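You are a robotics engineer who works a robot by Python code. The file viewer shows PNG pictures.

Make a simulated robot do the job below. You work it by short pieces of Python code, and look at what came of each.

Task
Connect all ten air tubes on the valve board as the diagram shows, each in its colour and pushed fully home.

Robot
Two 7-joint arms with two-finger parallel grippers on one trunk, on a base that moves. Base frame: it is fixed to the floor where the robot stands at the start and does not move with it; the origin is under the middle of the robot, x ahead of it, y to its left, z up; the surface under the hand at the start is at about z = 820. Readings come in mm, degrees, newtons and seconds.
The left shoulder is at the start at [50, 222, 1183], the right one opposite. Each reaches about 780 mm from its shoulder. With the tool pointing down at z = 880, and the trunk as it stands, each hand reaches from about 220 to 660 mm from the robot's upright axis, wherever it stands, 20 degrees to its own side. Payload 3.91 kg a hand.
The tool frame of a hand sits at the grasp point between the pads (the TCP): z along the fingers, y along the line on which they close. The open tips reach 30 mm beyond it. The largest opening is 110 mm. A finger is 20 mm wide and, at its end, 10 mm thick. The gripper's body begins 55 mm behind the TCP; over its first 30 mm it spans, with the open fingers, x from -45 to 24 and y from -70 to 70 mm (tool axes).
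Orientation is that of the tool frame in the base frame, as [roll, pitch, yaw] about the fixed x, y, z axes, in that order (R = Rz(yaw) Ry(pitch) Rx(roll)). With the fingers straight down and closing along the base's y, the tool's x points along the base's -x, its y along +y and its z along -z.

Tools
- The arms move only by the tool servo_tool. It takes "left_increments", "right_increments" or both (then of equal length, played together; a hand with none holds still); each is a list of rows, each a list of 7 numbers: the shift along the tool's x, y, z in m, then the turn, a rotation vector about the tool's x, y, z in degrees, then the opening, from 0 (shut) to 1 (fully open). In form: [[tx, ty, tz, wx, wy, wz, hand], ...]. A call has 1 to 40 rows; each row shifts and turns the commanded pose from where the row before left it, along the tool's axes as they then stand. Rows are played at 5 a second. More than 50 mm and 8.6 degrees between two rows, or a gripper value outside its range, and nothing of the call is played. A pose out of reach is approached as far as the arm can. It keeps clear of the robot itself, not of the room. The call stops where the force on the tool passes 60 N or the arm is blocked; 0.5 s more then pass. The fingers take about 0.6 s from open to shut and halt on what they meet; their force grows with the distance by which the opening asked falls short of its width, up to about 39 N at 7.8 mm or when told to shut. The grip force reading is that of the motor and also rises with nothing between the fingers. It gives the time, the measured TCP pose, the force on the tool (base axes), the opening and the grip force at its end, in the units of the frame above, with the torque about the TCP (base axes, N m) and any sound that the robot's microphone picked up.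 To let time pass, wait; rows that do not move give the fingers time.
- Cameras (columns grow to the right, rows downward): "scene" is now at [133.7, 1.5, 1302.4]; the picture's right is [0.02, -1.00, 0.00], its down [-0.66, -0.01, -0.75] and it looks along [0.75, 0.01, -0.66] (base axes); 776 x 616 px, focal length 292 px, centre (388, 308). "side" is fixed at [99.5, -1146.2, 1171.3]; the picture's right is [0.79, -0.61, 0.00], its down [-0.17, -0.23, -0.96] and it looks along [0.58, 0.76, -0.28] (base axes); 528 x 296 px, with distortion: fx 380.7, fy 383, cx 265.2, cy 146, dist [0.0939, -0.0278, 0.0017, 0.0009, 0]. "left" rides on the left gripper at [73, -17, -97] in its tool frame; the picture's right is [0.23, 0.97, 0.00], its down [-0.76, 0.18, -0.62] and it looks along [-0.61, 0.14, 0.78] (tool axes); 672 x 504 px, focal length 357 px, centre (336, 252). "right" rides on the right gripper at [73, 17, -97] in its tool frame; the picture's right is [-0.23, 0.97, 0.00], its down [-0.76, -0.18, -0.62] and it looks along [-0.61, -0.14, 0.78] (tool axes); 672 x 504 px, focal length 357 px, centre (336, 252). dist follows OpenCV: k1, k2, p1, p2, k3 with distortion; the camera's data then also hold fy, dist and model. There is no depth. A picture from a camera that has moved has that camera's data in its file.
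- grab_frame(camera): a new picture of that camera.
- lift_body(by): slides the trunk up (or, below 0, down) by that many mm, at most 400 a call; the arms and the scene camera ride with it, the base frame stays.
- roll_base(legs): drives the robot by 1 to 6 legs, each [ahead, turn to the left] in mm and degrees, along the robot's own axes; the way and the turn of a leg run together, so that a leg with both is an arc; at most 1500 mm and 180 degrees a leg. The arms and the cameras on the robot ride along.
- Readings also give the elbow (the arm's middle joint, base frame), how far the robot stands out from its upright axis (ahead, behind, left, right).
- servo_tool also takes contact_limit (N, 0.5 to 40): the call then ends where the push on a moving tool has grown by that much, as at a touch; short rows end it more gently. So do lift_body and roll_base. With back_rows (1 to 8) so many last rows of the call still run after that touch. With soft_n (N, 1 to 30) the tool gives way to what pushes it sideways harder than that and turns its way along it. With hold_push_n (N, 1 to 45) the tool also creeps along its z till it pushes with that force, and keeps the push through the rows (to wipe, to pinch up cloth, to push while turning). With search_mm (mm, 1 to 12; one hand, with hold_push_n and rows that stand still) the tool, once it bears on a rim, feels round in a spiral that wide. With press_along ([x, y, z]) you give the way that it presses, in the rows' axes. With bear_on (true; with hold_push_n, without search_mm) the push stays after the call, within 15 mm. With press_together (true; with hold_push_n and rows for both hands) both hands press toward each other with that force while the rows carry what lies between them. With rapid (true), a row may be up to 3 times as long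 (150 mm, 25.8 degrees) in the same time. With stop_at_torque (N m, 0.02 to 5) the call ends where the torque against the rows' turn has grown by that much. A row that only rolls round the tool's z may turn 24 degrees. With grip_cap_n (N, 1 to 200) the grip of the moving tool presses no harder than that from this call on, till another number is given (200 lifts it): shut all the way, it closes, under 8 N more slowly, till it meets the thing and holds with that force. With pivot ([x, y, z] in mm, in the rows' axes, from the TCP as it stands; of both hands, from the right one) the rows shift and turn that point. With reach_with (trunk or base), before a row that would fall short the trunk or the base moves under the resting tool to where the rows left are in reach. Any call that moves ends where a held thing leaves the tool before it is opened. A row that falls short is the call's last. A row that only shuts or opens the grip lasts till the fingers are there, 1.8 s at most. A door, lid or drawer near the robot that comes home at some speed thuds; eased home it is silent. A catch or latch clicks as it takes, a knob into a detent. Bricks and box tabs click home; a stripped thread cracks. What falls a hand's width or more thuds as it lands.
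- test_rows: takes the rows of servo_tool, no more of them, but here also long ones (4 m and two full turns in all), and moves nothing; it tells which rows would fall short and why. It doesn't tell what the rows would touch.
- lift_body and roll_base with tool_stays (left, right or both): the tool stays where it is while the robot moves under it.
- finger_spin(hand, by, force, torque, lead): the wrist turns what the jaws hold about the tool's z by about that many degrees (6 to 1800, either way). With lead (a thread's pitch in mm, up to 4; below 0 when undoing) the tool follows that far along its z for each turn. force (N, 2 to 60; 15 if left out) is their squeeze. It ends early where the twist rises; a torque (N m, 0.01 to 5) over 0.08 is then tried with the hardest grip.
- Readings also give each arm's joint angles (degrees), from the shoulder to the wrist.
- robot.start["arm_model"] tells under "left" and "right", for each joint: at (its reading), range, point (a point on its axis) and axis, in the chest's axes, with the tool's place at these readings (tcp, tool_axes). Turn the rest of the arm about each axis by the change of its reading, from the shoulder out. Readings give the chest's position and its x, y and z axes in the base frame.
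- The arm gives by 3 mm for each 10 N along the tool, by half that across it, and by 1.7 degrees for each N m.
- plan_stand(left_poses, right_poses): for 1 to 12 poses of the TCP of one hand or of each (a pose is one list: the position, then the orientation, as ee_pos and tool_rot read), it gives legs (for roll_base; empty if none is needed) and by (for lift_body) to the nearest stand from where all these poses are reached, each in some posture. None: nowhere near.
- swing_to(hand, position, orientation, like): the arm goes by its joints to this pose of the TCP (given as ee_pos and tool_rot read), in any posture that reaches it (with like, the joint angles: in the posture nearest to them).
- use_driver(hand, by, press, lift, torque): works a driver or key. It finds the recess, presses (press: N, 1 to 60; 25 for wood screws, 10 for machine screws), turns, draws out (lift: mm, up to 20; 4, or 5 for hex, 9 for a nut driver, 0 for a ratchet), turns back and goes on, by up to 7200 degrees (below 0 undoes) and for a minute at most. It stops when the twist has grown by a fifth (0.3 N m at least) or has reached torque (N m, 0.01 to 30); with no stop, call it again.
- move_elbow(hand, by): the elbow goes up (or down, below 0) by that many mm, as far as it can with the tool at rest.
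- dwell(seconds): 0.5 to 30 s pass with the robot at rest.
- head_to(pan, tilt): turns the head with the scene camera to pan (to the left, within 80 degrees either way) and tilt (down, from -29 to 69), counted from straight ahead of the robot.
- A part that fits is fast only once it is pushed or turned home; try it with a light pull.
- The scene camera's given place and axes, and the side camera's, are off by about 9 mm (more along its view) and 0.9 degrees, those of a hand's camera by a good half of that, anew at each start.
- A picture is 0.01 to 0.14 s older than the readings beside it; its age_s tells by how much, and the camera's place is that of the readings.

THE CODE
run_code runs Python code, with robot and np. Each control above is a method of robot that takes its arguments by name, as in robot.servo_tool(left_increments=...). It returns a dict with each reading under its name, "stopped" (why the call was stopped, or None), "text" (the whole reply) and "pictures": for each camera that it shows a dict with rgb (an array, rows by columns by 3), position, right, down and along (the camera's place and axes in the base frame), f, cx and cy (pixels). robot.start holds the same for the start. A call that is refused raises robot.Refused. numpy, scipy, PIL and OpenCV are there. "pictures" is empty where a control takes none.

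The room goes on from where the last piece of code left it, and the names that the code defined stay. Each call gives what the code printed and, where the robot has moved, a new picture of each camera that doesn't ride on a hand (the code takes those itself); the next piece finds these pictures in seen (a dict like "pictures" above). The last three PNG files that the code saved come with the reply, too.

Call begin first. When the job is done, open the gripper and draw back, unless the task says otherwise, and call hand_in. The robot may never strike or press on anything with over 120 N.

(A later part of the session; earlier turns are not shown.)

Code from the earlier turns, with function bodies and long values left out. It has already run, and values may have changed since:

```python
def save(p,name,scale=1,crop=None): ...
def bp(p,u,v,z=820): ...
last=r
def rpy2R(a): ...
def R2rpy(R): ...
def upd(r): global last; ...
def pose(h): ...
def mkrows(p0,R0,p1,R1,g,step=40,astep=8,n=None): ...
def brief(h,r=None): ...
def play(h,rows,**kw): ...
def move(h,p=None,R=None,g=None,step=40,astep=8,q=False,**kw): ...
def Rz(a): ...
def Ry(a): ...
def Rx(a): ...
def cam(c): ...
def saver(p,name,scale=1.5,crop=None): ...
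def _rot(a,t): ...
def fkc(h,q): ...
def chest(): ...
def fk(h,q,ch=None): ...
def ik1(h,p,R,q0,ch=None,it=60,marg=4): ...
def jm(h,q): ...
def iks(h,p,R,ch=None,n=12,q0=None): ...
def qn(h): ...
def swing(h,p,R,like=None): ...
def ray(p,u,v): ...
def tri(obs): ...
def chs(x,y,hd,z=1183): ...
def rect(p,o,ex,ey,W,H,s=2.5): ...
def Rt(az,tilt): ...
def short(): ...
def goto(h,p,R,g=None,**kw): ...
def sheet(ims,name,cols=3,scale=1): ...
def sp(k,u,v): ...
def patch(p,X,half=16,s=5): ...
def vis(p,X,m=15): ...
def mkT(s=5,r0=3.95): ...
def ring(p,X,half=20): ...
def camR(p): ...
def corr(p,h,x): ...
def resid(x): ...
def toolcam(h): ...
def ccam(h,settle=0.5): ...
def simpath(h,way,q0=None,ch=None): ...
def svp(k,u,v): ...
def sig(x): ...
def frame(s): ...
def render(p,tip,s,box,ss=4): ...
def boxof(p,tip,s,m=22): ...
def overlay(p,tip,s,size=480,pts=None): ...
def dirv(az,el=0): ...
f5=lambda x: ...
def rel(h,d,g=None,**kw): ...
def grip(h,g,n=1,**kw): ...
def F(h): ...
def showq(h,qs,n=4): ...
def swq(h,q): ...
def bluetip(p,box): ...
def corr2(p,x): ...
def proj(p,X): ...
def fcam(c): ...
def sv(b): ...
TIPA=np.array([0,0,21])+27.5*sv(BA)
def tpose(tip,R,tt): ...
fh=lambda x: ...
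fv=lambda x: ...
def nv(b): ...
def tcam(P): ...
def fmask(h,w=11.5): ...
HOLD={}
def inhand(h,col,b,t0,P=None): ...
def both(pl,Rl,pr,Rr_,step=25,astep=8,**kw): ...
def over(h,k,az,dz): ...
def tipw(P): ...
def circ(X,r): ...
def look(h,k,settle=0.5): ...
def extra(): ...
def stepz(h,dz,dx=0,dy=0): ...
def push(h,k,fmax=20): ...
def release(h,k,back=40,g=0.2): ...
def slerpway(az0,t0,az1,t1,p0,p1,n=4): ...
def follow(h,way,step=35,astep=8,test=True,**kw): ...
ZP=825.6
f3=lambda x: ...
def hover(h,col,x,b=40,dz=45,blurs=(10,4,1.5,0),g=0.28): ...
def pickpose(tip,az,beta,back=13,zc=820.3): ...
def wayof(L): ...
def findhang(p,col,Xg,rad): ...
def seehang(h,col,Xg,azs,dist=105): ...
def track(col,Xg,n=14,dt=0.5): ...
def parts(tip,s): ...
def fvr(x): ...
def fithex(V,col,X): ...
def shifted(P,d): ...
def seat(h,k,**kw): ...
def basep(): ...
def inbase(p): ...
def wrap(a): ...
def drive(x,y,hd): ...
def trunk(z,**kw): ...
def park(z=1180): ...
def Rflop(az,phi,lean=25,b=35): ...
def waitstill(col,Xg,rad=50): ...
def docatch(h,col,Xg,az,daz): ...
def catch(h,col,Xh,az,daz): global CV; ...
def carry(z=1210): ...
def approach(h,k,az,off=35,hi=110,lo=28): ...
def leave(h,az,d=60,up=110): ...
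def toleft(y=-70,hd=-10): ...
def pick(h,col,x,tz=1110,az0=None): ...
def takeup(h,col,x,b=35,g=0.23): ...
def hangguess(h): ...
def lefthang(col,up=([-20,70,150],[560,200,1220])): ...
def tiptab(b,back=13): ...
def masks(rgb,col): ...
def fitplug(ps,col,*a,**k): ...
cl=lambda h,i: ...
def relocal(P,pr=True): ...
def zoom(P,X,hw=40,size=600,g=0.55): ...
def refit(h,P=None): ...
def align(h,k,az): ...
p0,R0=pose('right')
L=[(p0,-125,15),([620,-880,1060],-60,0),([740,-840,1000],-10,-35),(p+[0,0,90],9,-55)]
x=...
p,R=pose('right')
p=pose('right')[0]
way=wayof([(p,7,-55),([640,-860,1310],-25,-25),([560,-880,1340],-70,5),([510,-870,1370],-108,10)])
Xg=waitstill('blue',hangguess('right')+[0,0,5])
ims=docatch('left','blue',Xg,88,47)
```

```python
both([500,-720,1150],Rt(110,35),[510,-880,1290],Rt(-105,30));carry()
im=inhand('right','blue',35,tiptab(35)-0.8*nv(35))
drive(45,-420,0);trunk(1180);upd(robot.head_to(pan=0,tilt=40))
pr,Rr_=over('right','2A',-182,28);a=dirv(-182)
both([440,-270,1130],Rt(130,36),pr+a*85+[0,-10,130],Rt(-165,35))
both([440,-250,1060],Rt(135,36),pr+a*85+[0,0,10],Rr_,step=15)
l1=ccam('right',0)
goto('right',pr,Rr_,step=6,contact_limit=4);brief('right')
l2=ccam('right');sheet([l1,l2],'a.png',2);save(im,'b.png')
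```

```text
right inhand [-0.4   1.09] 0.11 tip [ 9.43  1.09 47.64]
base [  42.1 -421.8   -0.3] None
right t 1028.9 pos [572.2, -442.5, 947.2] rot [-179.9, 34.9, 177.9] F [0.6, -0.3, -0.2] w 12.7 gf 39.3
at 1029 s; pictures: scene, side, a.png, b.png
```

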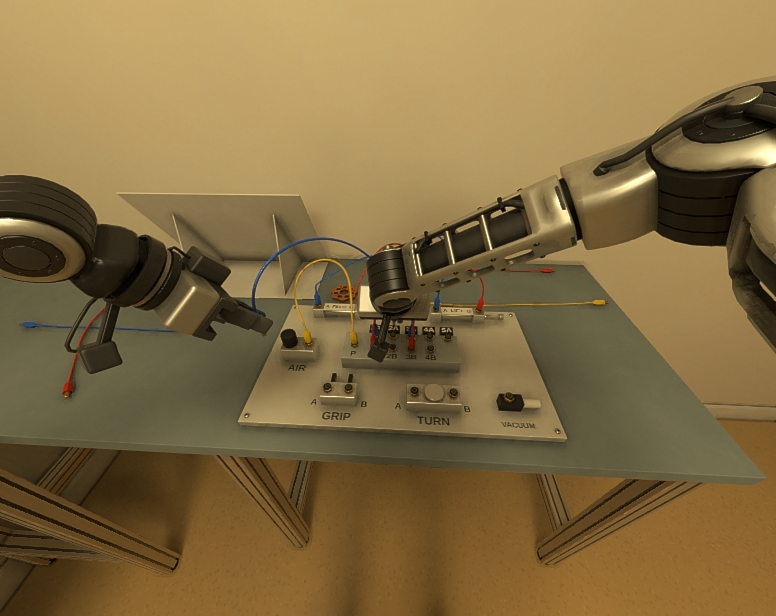

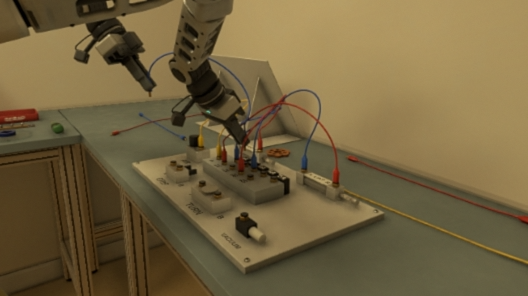

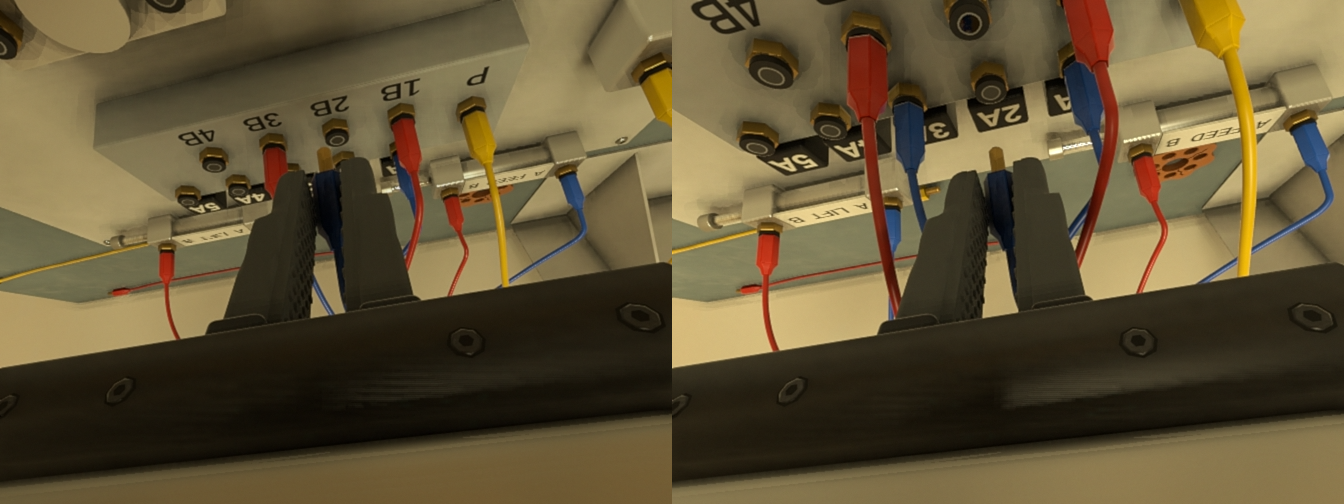

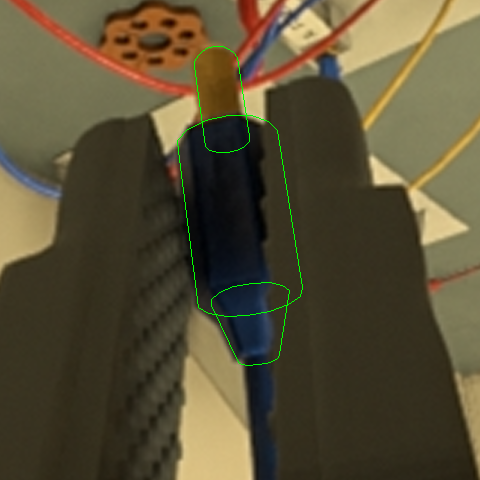

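```python
im=align('right','2A',-182)
ok,ims=seat('right','2A',back=25,g=0.18);sheet([im]+ims,'a.png',3)
if ok:
    rel('right',dirv(-182)*70+[0,0,20],step=7,contact_limit=4);brief('right')
    if not last['stopped']:
        rel('right',[-20,-90,40],step=10,contact_limit=4);brief('right')
```

```text
right refit n,y [0.24 0.  ] 0.12 width 12.7
reloc ['2A', '4A', '5A', '2B', '4B'] [-2.31 -0.78  0.01]
right 2A tip-port [-1.19  0.37 14.44] axis [ 0.01  0.01 -1.  ] F [ 0.4  0.3 -0.7]
reloc ['2A', '4A', '5A', '2B', '4B'] [-0.87 -0.62  0.7 ]
right 2A tip-port [-0.69  0.27  4.2 ] axis [ 0.01  0.01 -1.  ] F [0.4 0.6 0.1]
1/1.3:0(0) | -1/-0.8:-0(0) | -3/-2.6:1(3) | -5/-3.8:3(3) | -7/-7.3:2(1) | -9/-6.6:4(1) | -11/-6.0:8(3) | -13/-9.7:9(2) | -15/-9.2:11(2) | -17/-13.2:9(2) heard: snap | -19/-12.7:11(1) | -21/-12.8:14(2) | -23/-12.9:18(1) | -25/-13.0:22(2)
reloc ['4A', '2B'] [ 0.43 -2.49  0.95]
right 2A tip-port [  0.94   0.22 -13.24] axis [ 0.03  0.01 -1.  ] F [-2.2 -0.1 22.4]
pull [3.7, 1.4, 0.6, -1.9, -5.3] rose -0.7 []
right t 1049.3 pos [558.0, -441.8, 926.7] rot [179.8, 35.3, 178.5] F [0.3, -0.1, -0.8] w 19.3 gf 0.0 
reloc ['4A', '5A', '2B', '4B'] [ 0.   -1.36  1.26]
right t 1053.1 pos [487.9, -439.7, 947.2] rot [179.8, 35.3, 178.5] F [-0.3, -0.1, -1.3] w 19.3 gf 0.1 
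right t 1057.6 pos [469.0, -529.6, 986.1] rot [179.8, 35.3, 178.5] F [-0.8, 0.2, 0.4] w 19.3 gf 0.0
at 1058 s; pictures: scene, side, a.png
```

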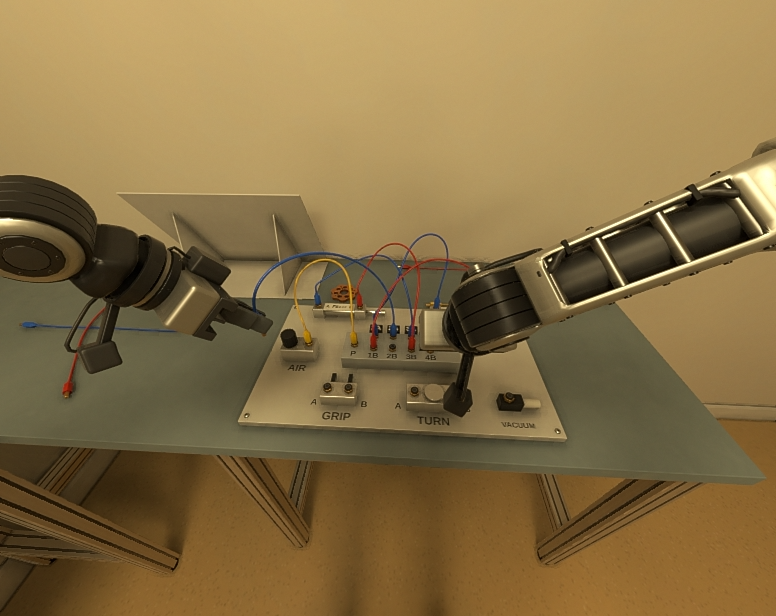

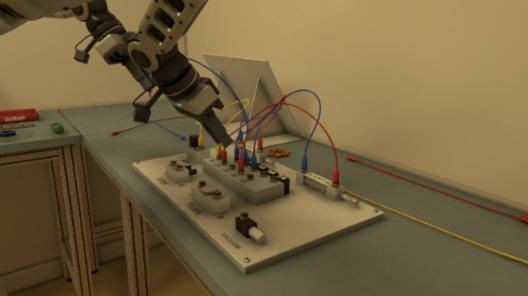

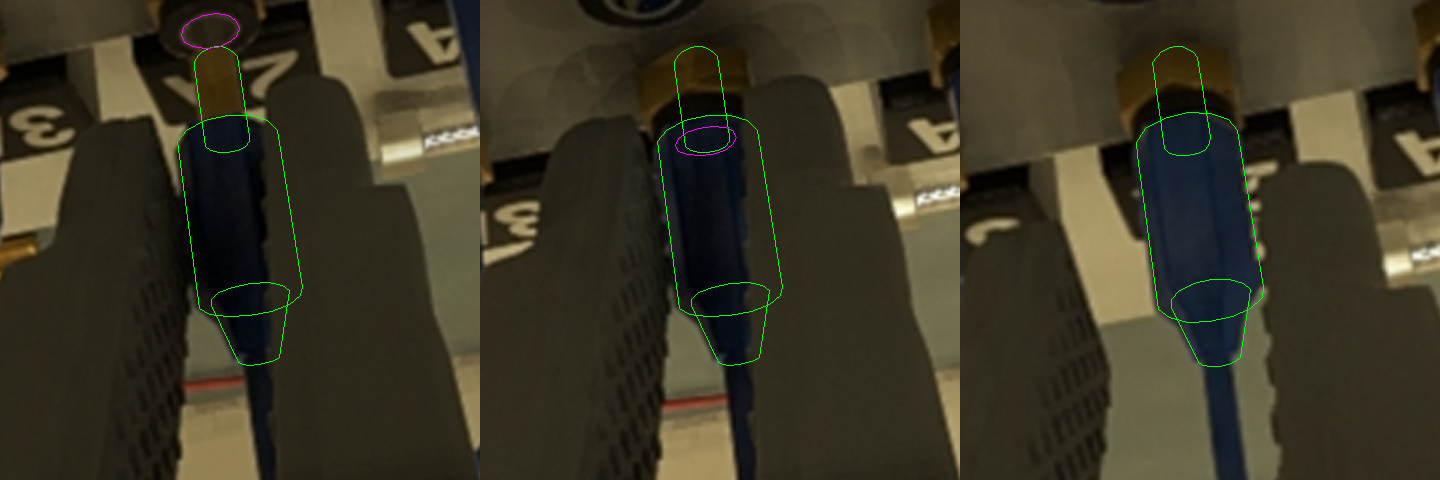

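```python
goto('right',[420,-680,1100],Rt(-135,20))
for az in(150,170):
    for ch in(None,chs(42,-422,0,1230),chs(-10,-422,0,1200)):
        print(az,simpath('left',[over('left','GA',az,100),over('left','GA',az,-28)],ch=ch))
```

```text
150 (array([  75.79,   48.41, -104.85,  125.24,   33.37,  -55.96,   65.77]), np.float64(10.4), np.float64(0.0))
150 (array([  67.49,   46.28, -104.83,  118.83,   25.49,  -52.03,   66.51]), np.float64(10.4), np.float64(0.0))
150 (array([  74.22,   44.07, -102.94,  111.84,   38.27,  -48.97,   58.21]), np.float64(14.3), np.float64(0.0))
170 (array([  77.56,   39.81, -107.64,  125.66,   29.37,  -72.81,   91.18]), np.float64(8.2), np.float64(0.0))
170 (array([  68.25,   38.62, -106.95,  119.28,   21.24,  -69.49,   90.41]), np.float64(8.3), np.float64(0.0))
170 (array([  74.86,   37.4 , -104.58,  112.8 ,   31.43,  -65.  ,   83.85]), np.float64(12.0), np.float64(0.0))
at 1060 s; pictures: scene, side
```

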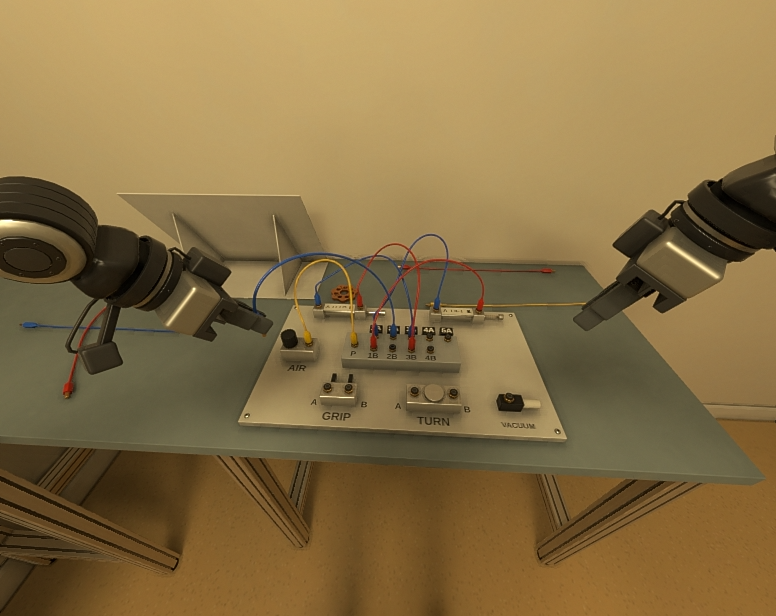

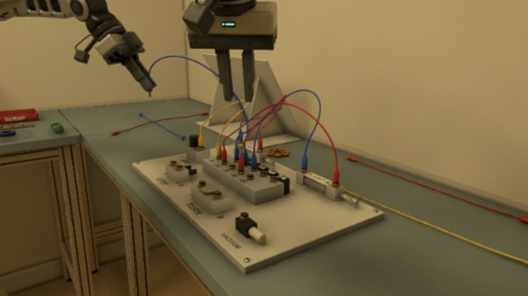

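```python
r=upd(robot.roll_base(legs=[[-45,0]],tool_stays='left'));print(basep(),r['stopped'])
approach('left','GA',170,off=10,hi=100)
im=align('left','GA',170)
ok,ims=seat('left','GA',back=35);sheet([im]+ims,'a.png',3)
if ok:
    rel('left',[-20,50,40],step=10,contact_limit=4);brief('left')
    if not last['stopped']: goto('left',[400,-160,1100],Rt(140,25))
upd(robot.dwell(seconds=3))
```

```text
(np.float64(-1.5), np.float64(-422.1), np.float64(-0.3151236098511848)) None
(array([  76.86,   38.99, -103.81,  116.89,   33.26,  -67.73,   84.14]), np.float64(16.6), np.float64(0.0))
F [ 0.4  0.3 -1.3] None
left refit n,y [-0.01 -0.06] 0.2 width 10.8
reloc ['GA', 'GB'] [0.42 1.56 0.34]
left GA tip-port [-1.07  1.6  13.08] axis [ 0.01  0.   -1.  ] F [-0.1  0.7 -0.4]
reloc ['GA', 'GB'] [0.05 0.71 0.46]
left GA tip-port [0.81 0.25 4.21] axis [ 0.01  0.   -1.  ] F [-0.2  0.1  0.2]
1/-0.2:-0(0) | -1/-2.2:1(2) | -3/-2.6:2(1) | -5/-4.4:2(3) | -7/-6.5:5(2) | -9/-8.1:4(3) | -11/-7.2:6(2) | -13/-10.1:8(3) | -15/-10.4:11(2) | -17/-13.5:9(2) | -19/-15.2:11(3) heard: snap | -21/-15.2:15(3) | -23/-15.2:18(4) | -25/-15.3:23(4)
reloc ['GB'] [0.41 1.23 0.08]
left GA tip-port [  0.88  -0.34 -13.17] axis [ 0.03  0.   -1.  ] F [-1.   4.1 22.6]
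pull [1.6, 0.5, -1.5, -5.5] rose 0.3 []
left t 1086.4 pos [432.4, -318.9, 931.5] rot [179.7, 36.1, 169.7] F [0.4, 0.2, 0.2] w 22.0 gf 0.0 
reloc ['GB'] [-0.1 -0.3 -0. ]
left t 1090.1 pos [413.0, -268.2, 971.7] rot [179.8, 36.1, 169.6] F [0.0, 0.4, -0.1] w 22.0 gf 0.0
at 1095 s; pictures: scene, side, a.png
```

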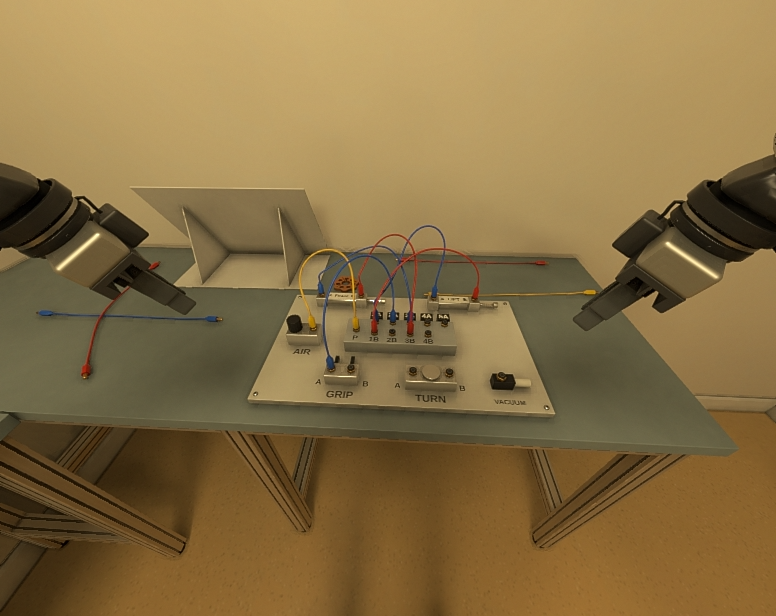

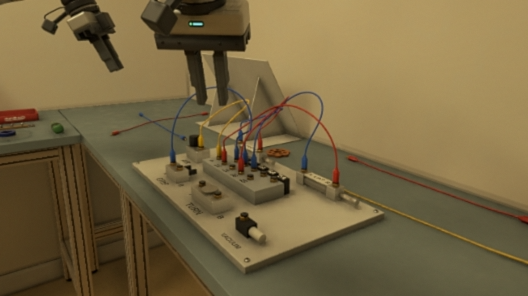

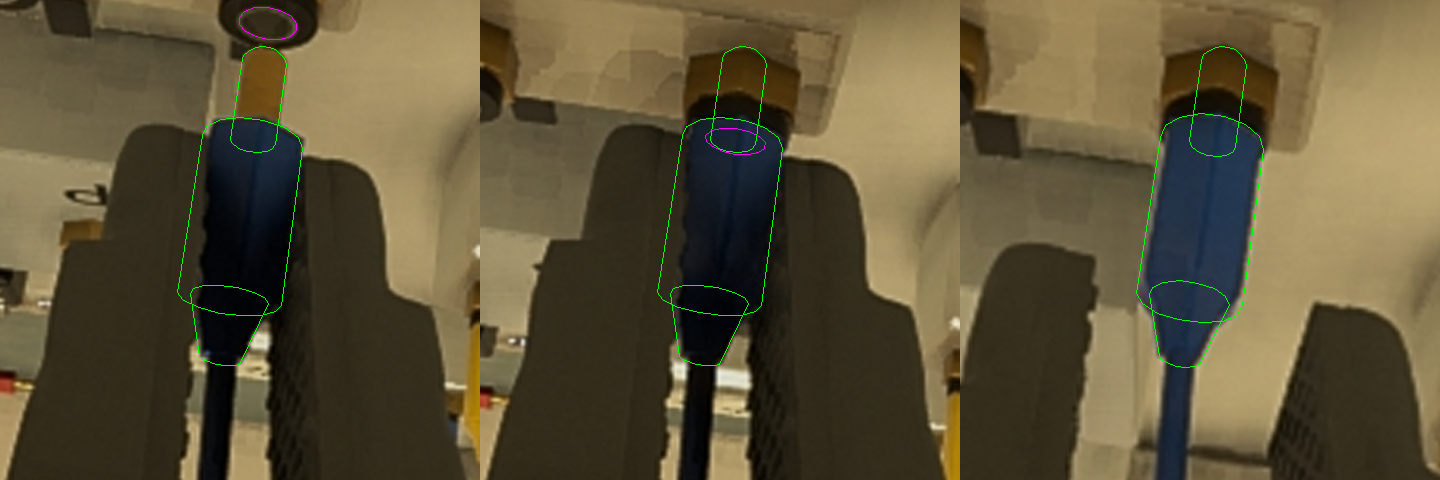

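```python
toleft(-70,-20)
res=pick('left','red',[481,179,-136],1130);print(qn('left'))
if res: x,ims=res;sheet(ims,'a.png',2)
```

```text
base [103.9 -70.  -21. ] None
(array([  72.33,   82.21, -104.91,   79.75,  139.89,  -91.25,   48.1 ]), np.float64(6.2), np.float64(0.0))
plug [ 471.16  174.13 -145.55] 0.43
[ 102.2   85.7 -128.8   84.2  140.5  -95.    52.6]
at 1115 s; pictures: scene, side, a.png
```

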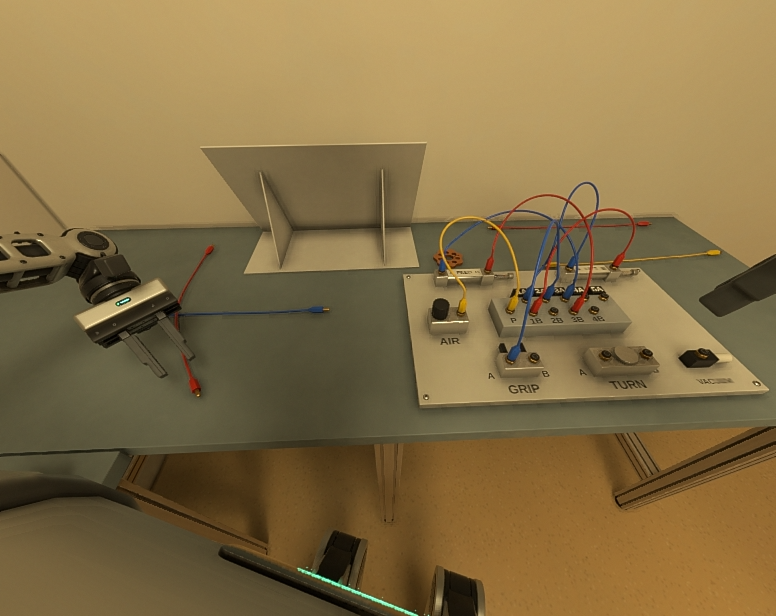

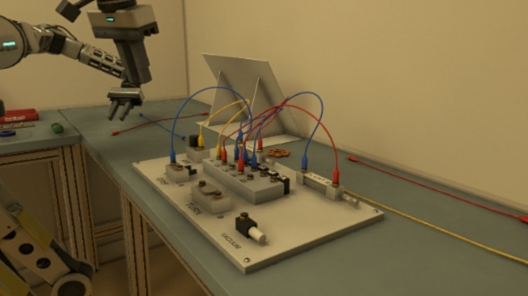

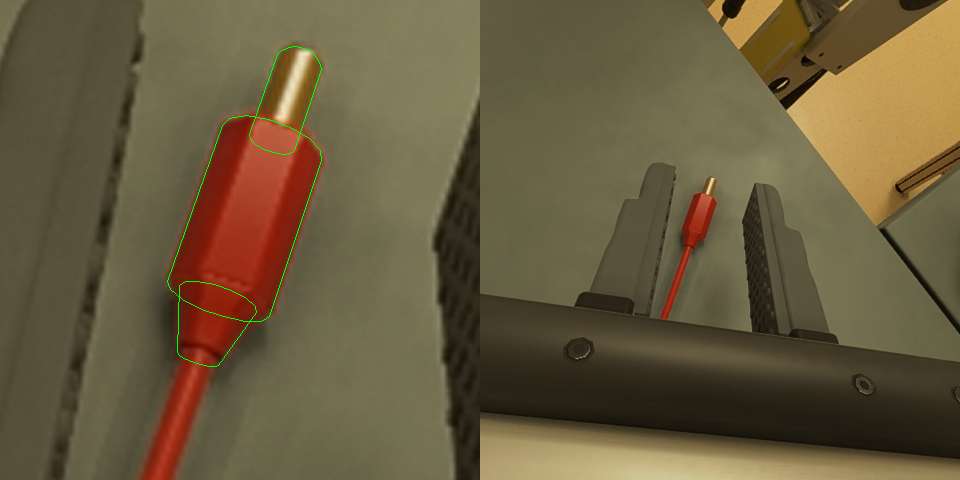

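```python
im=takeup('left','red',x,g=0.26);save(im,'a.png')
p,R=pose('left')
way=wayof([(p,215,-55),([540,210,1000],215,-25),([560,200,1190],200,5)]);print(simpath('left',way))
if follow('left',way,step=18):
    trunk(1225);p=pose('left')[0]
    way=wayof([(p,200,5),([520,90,1330],165,15),([500,-20,1370],118,10)]);print(simpath('left',way))
    print(follow('left',way,step=20,astep=5))
upd(robot.head_to(pan=5,tilt=30));upd(robot.dwell(seconds=8));print(hangguess('left'),proj(fcam('scene'),hangguess('left')))
```

```text
plug [ 470.97  174.59 -145.81] 0.42
touch True [491.31 189.73 820.5 ]
left t 1120.1 pos [506.9, 200.3, 845.9] rot [179.9, -54.9, -145.6] F [0.2, 0.1, -0.3] w 12.2 gf 38.8 
left inhand [-7.04 -1.01] 0.1 tip [ 6.28 -1.01 41.74]
(array([ 169.  ,   69.89, -135.81,   99.65,  112.74, -114.  ,   64.81]), np.float64(1.0), np.float64(0.026))
(array([ 139.18,   43.81,  -88.56,   92.58,  127.96, -111.55,   18.55]), np.float64(1.0), np.float64(0.0))
True
[534.16 -84.38 973.4 ] [312.79 432.49]
at 1142 s; pictures: scene, side, a.png
```

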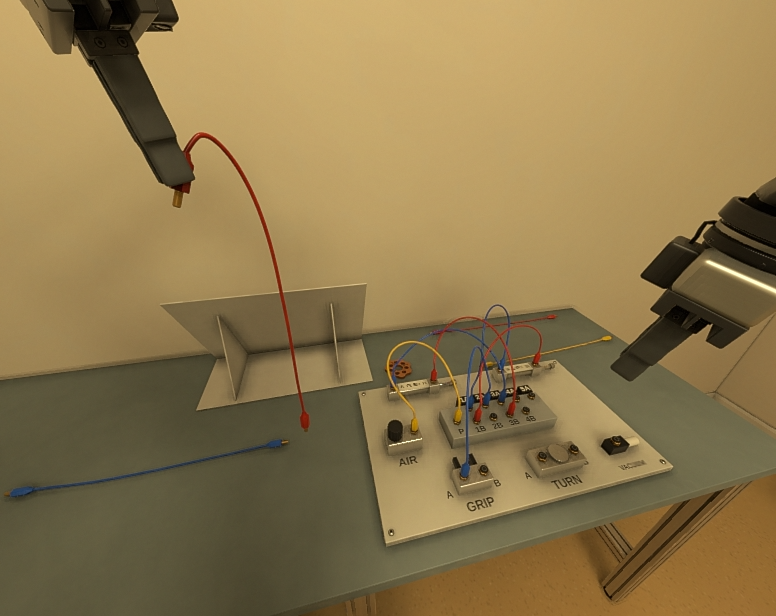

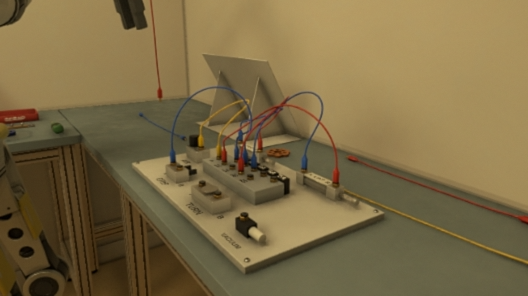

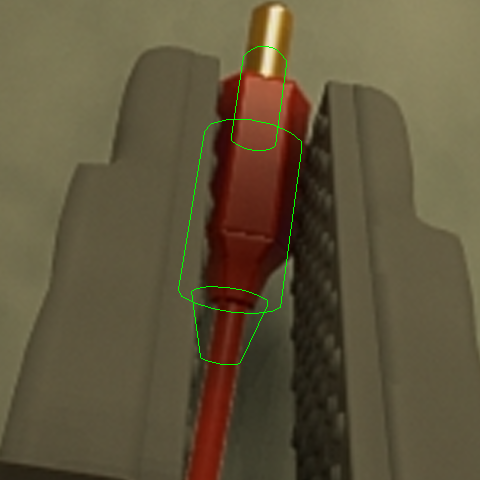

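```python
HOLD['left']['tip']=tiptab(35)
Xg=waitstill('red',hangguess('left')+[5,5,5])
ims=docatch('right','red',Xg,-130,45)
if last['right_grip_force']>30 and last['right_gripper_width']>9:
    both([510,0,1280],Rt(118,30),[500,-150,1150],Rt(-125,35));carry();ims.append(inhand('left','red',35,tiptab(35)))
sheet(ims,'a.png',3)
```

```text
still after 2 [545.26 -74.47 970.53] [0.6, 0.6] px 304 419 159 93
rough [547.06 -74.92 969.8 ] [1.6, 1.6] guess [545.26 -74.47 970.53]
hang [547.37 -74.88 967.73] 0.38
corner az -141.33149442802232 -> -141.33149442802232 0.4
in fingers [15.02  0.62 48.3 ] beta 33.7 side 2.1 0.43
right t 1159.1 pos [537.3, -81.8, 1009.1] rot [-179.7, 35.1, -141.3] F [0.2, -0.3, 0.0] w 11.0 gf 39.2 
right inhand [-1.18  1.08] 0.18 tip [14.6   1.08 42.9 ]
left inhand [-0.44 -1.03] 0.18 tip [10.07 -1.03 47.15]
at 1163 s; pictures: scene, side, a.png
```

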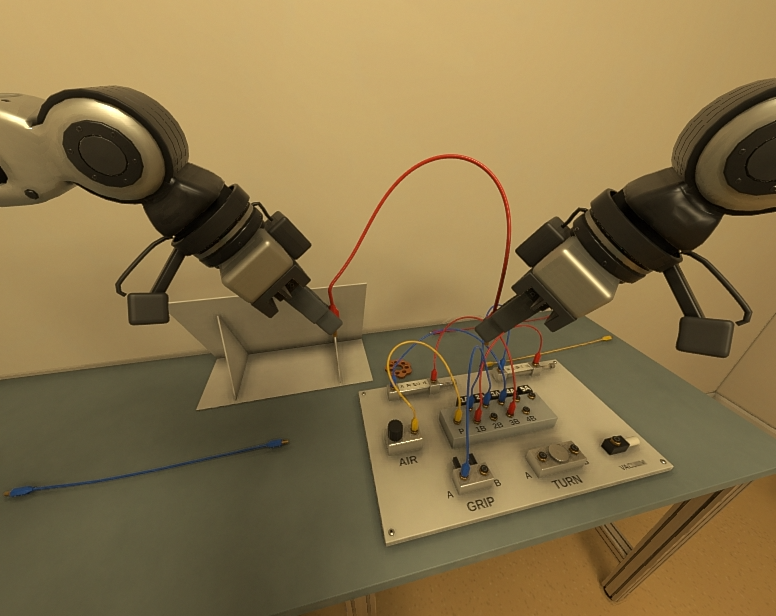

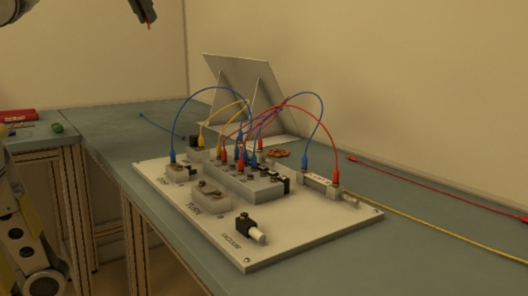

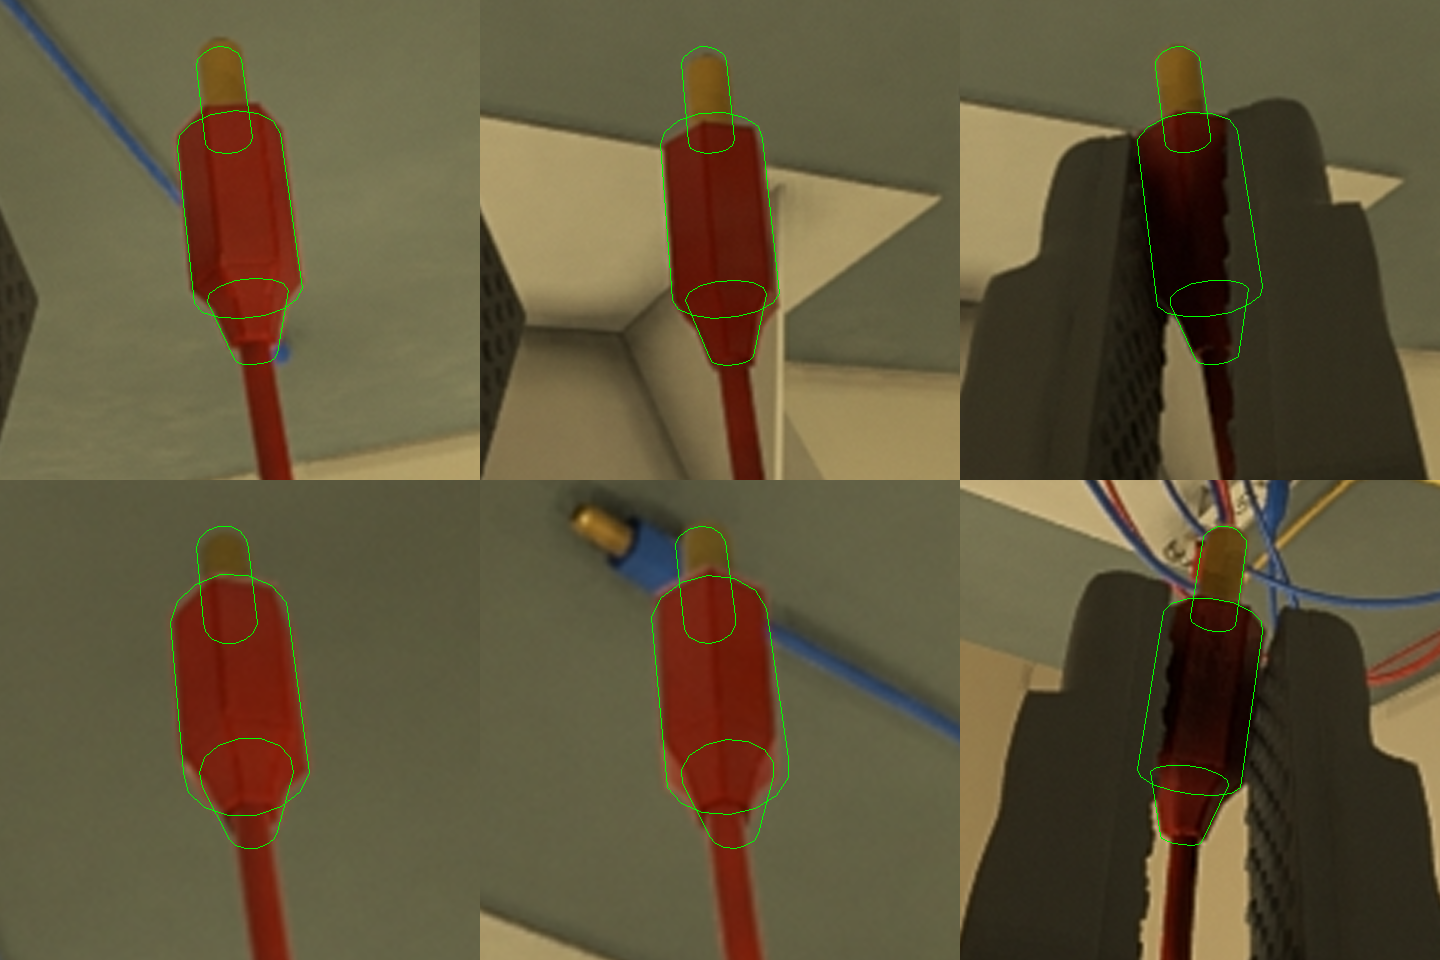

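```python
drive(-5,-420,0);trunk(1200);upd(robot.head_to(pan=0,tilt=40))
pr,Rr_=over('right','2B',-168,28);a=dirv(-168)
print(simpath('left',[(np.array([385,-290,1080]),Rt(130,35))]),simpath('right',[(pr+a*80+[0,-20,130],Rr_),(pr,Rr_)]))
both([385,-300,1140],Rt(130,35),pr+a*80+[0,-20,130],Rt(-160,34))
both([385,-290,1070],Rt(130,35),pr+a*70+[0,-5,10],Rr_,step=15)
l1=ccam('right',0)
goto('right',pr,Rr_,step=6,contact_limit=4);brief('right')
l2=ccam('right');sheet([l1,l2],'a.png',2)
```

```text
base [  -0.7 -424.7    0.8] None
(array([ 112.83,   61.69, -106.95,  132.67,   87.06,  -52.38,   23.09]), np.float64(11.3), np.float64(0.0)) (array([  91.08,   18.43, -109.54,   90.27,   56.27,  -57.79,   75.85]), np.float64(19.9), np.float64(0.0))
right t 1182.0 pos [545.9, -444.0, 944.8] rot [-180.0, 33.3, -168.1] F [-0.1, 0.2, 0.5] w 11.0 gf 39.0
at 1182 s; pictures: scene, side, a.png
```

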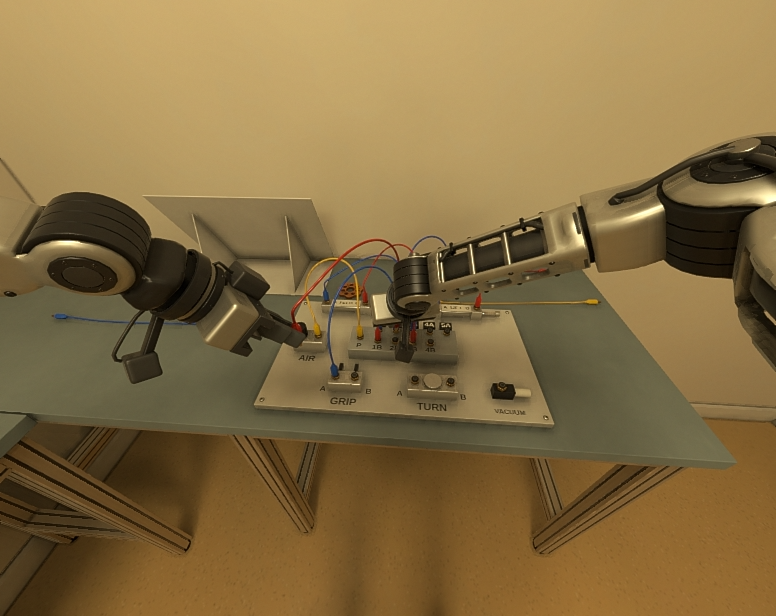

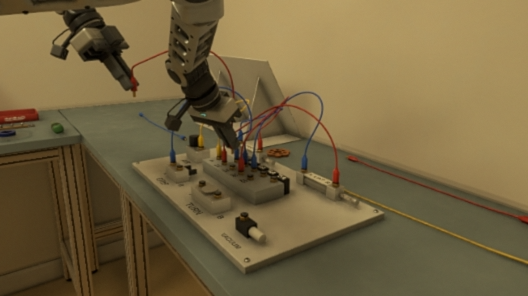

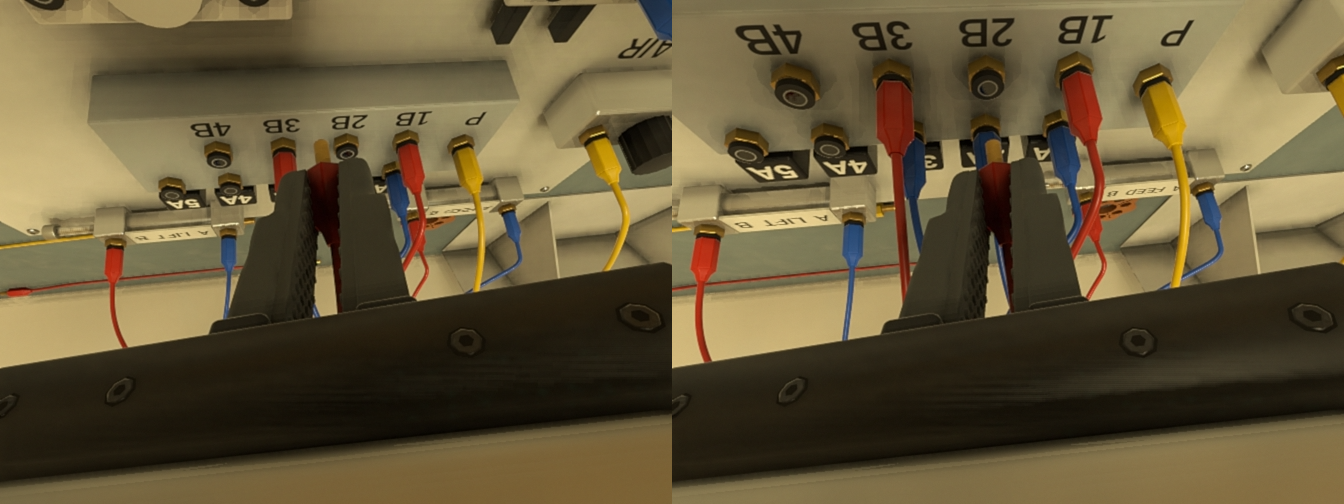

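```python
im=align('right','2B',-168)
ok,ims=seat('right','2B',back=25,g=0.18);sheet([im]+ims,'a.png',3)
if ok:
    rel('right',dirv(-160)*50+[0,0,15],step=7,contact_limit=4);brief('right')
    if not last['stopped']:
        rel('right',[-10,-90,50],step=10,contact_limit=4);brief('right');goto('right',[400,-680,1100],Rt(-135,20))
```

```text
right refit n,y [ 0.01 -0.01] 0.18 width 11.0
reloc ['4A', '5A', '2B', '4B'] [-0.88 -1.28  0.72]
right 2B tip-port [-1.62 -1.07 15.14] axis [-0. -0. -1.] F [ 0.  -0.2  0.2]
reloc ['4A', '5A', '2B', '4B'] [-0.9  -1.16 -0.21]
right 2B tip-port [0.39 0.24 3.7 ] axis [-0. -0. -1.] F [-0.4  0.1 -0.2]
1/2.2:-0(1) | -1/-0.7:2(1) | -3/-2.1:3(3) | -5/-2.3:4(2) | -7/-5.2:2(3) | -9/-5.0:5(3) | -11/-4.9:8(4) | -13/-7.4:10(4) | -15/-7.7:12(6) | -17/-10.4:11(4) heard: snap | -19/-10.4:13(6) | -21/-10.4:16(6) | -23/-10.5:22(8)
reloc ['4A', '5A', '4B'] [-0.74 -1.46 -0.49]
right 2B tip-port [ -1.23   0.47 -11.56] axis [ 0.01  0.   -1.  ] F [-5.6 -5.2 21.6]
pull [3.8, 2.4, -1.8, -4.9] rose 0.2 []
right t 1201.3 pos [536.1, -447.0, 926.2] rot [179.3, 33.7, -168.4] F [-0.2, 0.1, 0.4] w 20.2 gf 0.1 
reloc ['4A', '5A', '4B'] [-0.45 -1.08  0.22]
right t 1204.3 pos [487.8, -463.4, 942.2] rot [179.3, 33.7, -168.4] F [0.2, 0.1, 0.3] w 20.2 gf 0.1 
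right t 1208.8 pos [476.9, -553.6, 992.4] rot [179.3, 33.7, -168.4] F [-0.2, -0.8, -0.1] w 20.2 gf 0.1
at 1210 s; pictures: scene, side, a.png
```

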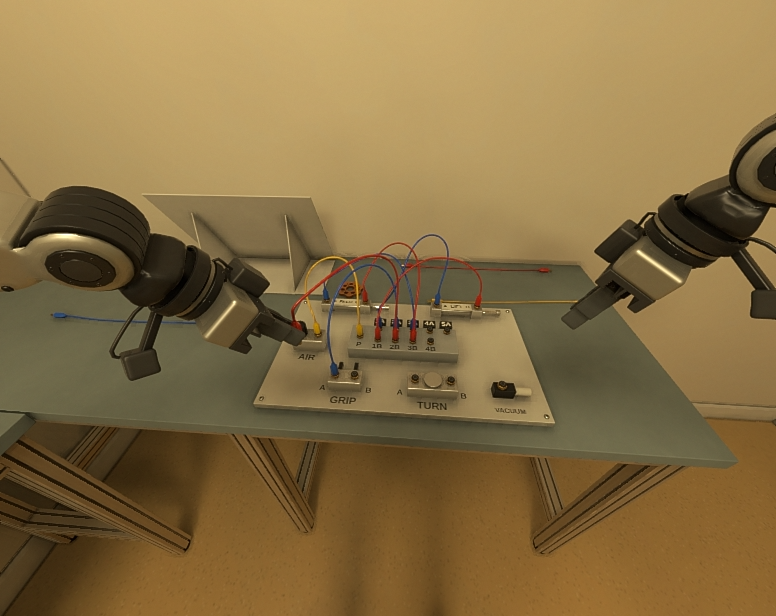

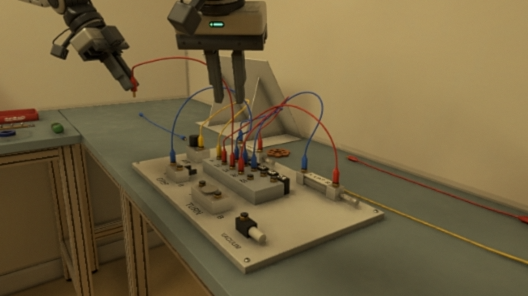

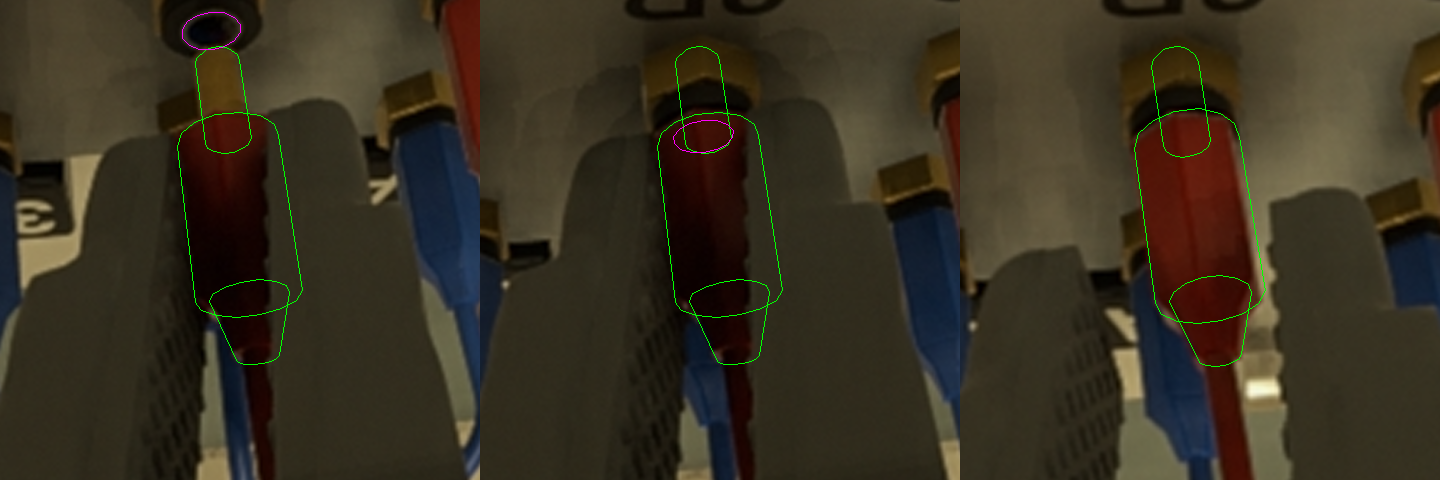

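```python
goto('left',[395,-360,1050],Rt(165,35),step=15)
approach('left','GB',185,off=45,hi=100)
im=align('left','GB',185);save(HOLD['left']['P'],'b.png',1.3)
ok,ims=seat('left','GB',back=35,g=0.19);sheet([im]+ims,'a.png',3)
if ok:
    rel('left',[-40,0,40],step=10,contact_limit=4);brief('left')
    if not last['stopped']: goto('left',[370,-300,1080],Rt(165,30));goto('left',[380,-160,1120],Rt(140,25))
upd(robot.dwell(seconds=3))
```

```text
(array([  80.59,   22.12, -111.04,  109.25,   36.99,  -77.24,  106.34]), np.float64(13.6), np.float64(0.0))
F [ 0.4  0.6 -0.5] None
left refit n,y [ 0.63 -0.04] 0.19 width 12.2
reloc ['GB', 'TA'] [-1.61  0.91  0.86]
left GB tip-port [-0.77 -0.06 13.93] axis [-0.  0. -1.] F [ 1.  -0.6  0.2]
reloc ['GB', 'TA'] [-2.12  0.8   0.01]
left GB tip-port [-0.27 -0.3   4.32] axis [-0.    0.01 -1.  ] F [-0.1  0.6 -1.2]
1/1.1:-1(1) | -1/-0.8:1(0) | -3/-1.5:2(1) | -5/-3.0:3(3) | -7/-6.2:3(2) | -9/-6.9:5(3) | -11/-7.5:8(3) | -13/-8.1:10(4) | -15/-8.6:12(3) | -17/-12.0:8(2) heard: snap | -19/-12.5:12(5) | -21/-12.0:16(5) | -23/-12.1:20(5) | -25/-12.2:24(5)
reloc [] [0. 0. 0.]
left GB tip-port [  1.62  -1.62 -13.83] axis [ 0.02  0.   -1.  ] F [-4.5  0.7 24.3]
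pull [1.7, -0.6, -3.9] rose -0.5 []
left t 1236.5 pos [425.9, -364.5, 930.5] rot [179.7, 34.9, -175.0] F [0.6, 0.8, -0.8] w 20.5 gf 0.1 
reloc ['TA'] [-0.46 -0.78 -0.03]
left t 1239.7 pos [385.9, -365.6, 970.3] rot [179.7, 34.9, -175.0] F [0.6, 0.2, 0.3] w 20.5 gf 0.0
at 1245 s; pictures: scene, side, b.png, a.png
```

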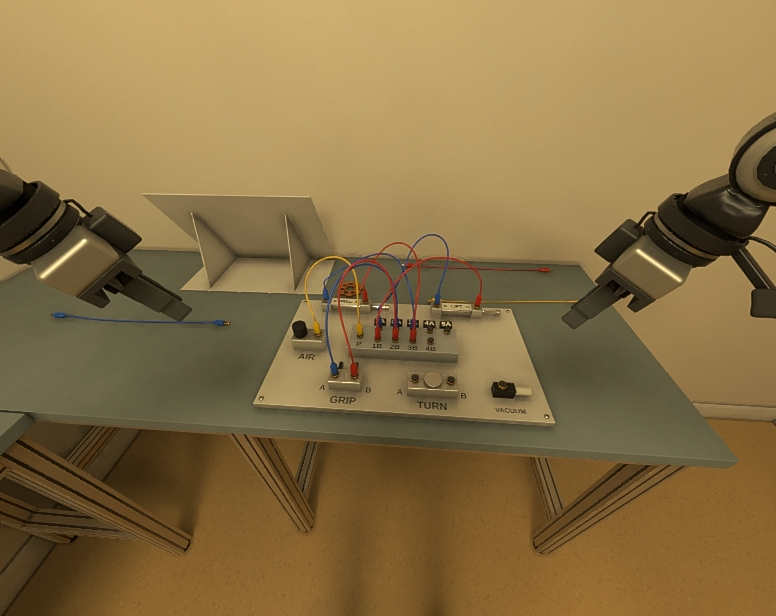

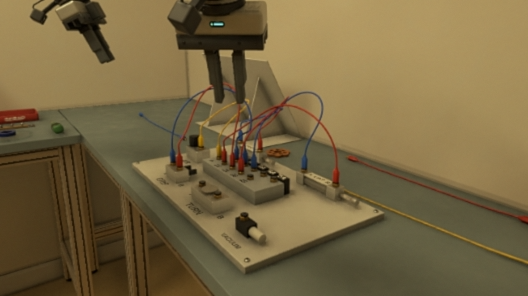

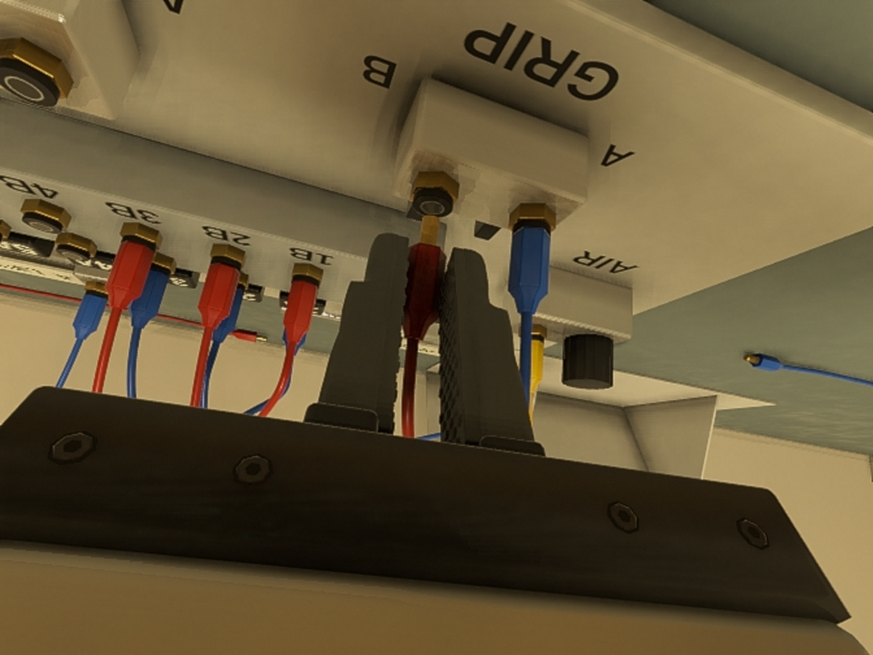

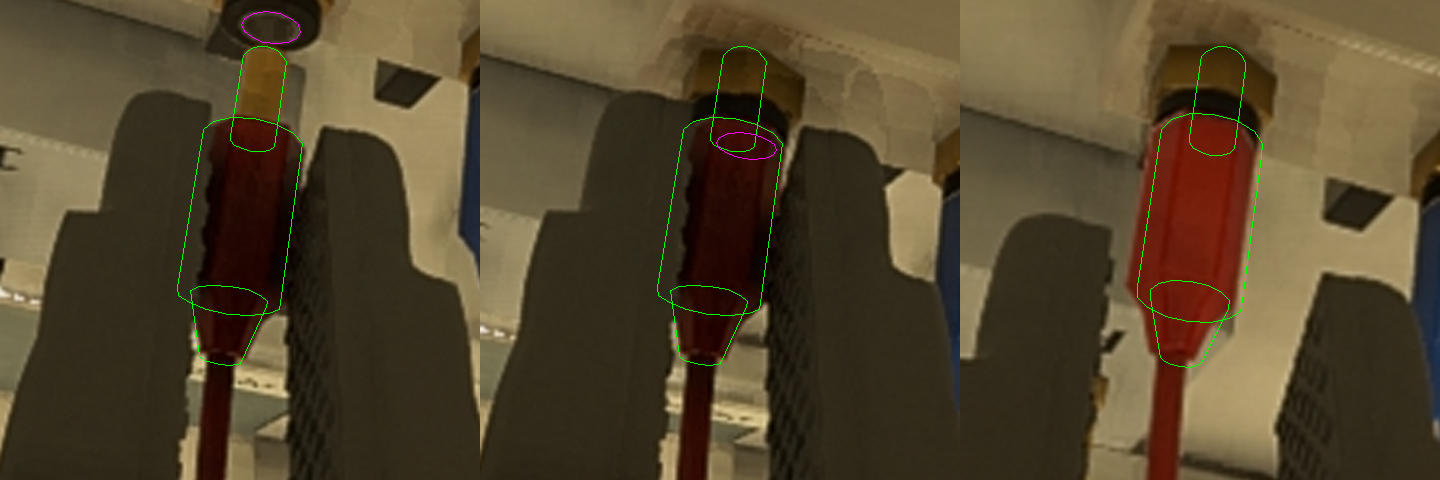

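```python
toleft(-110,-10);Sc=fcam('scene');B,_=masks(Sc['rgb'],'blue');u,v,d=findhang(Sc,'blue',np.array([645,0,802.]),22);X=bp(Sc,u,v,ZP);print(X)
res=pick('left','blue',[X[0],X[1]-24,-92],1120);print(qn('left'))
if res: x,ims=res;sheet(ims,'a.png',2)
```

```text
base [ 102.8 -112.5   -9.8] None
[648.76   4.9  825.6 ]
(array([ 59.65,  52.29, -73.21,  70.13, 132.62, -62.35,  92.83]), np.float64(16.8), np.float64(0.0))
plug [649.47 -21.55 -93.23] 0.52
[ 78.5  55.7 -95.8  74.4 146.4 -58.8  91. ]
at 1265 s; pictures: scene, side, a.png
```

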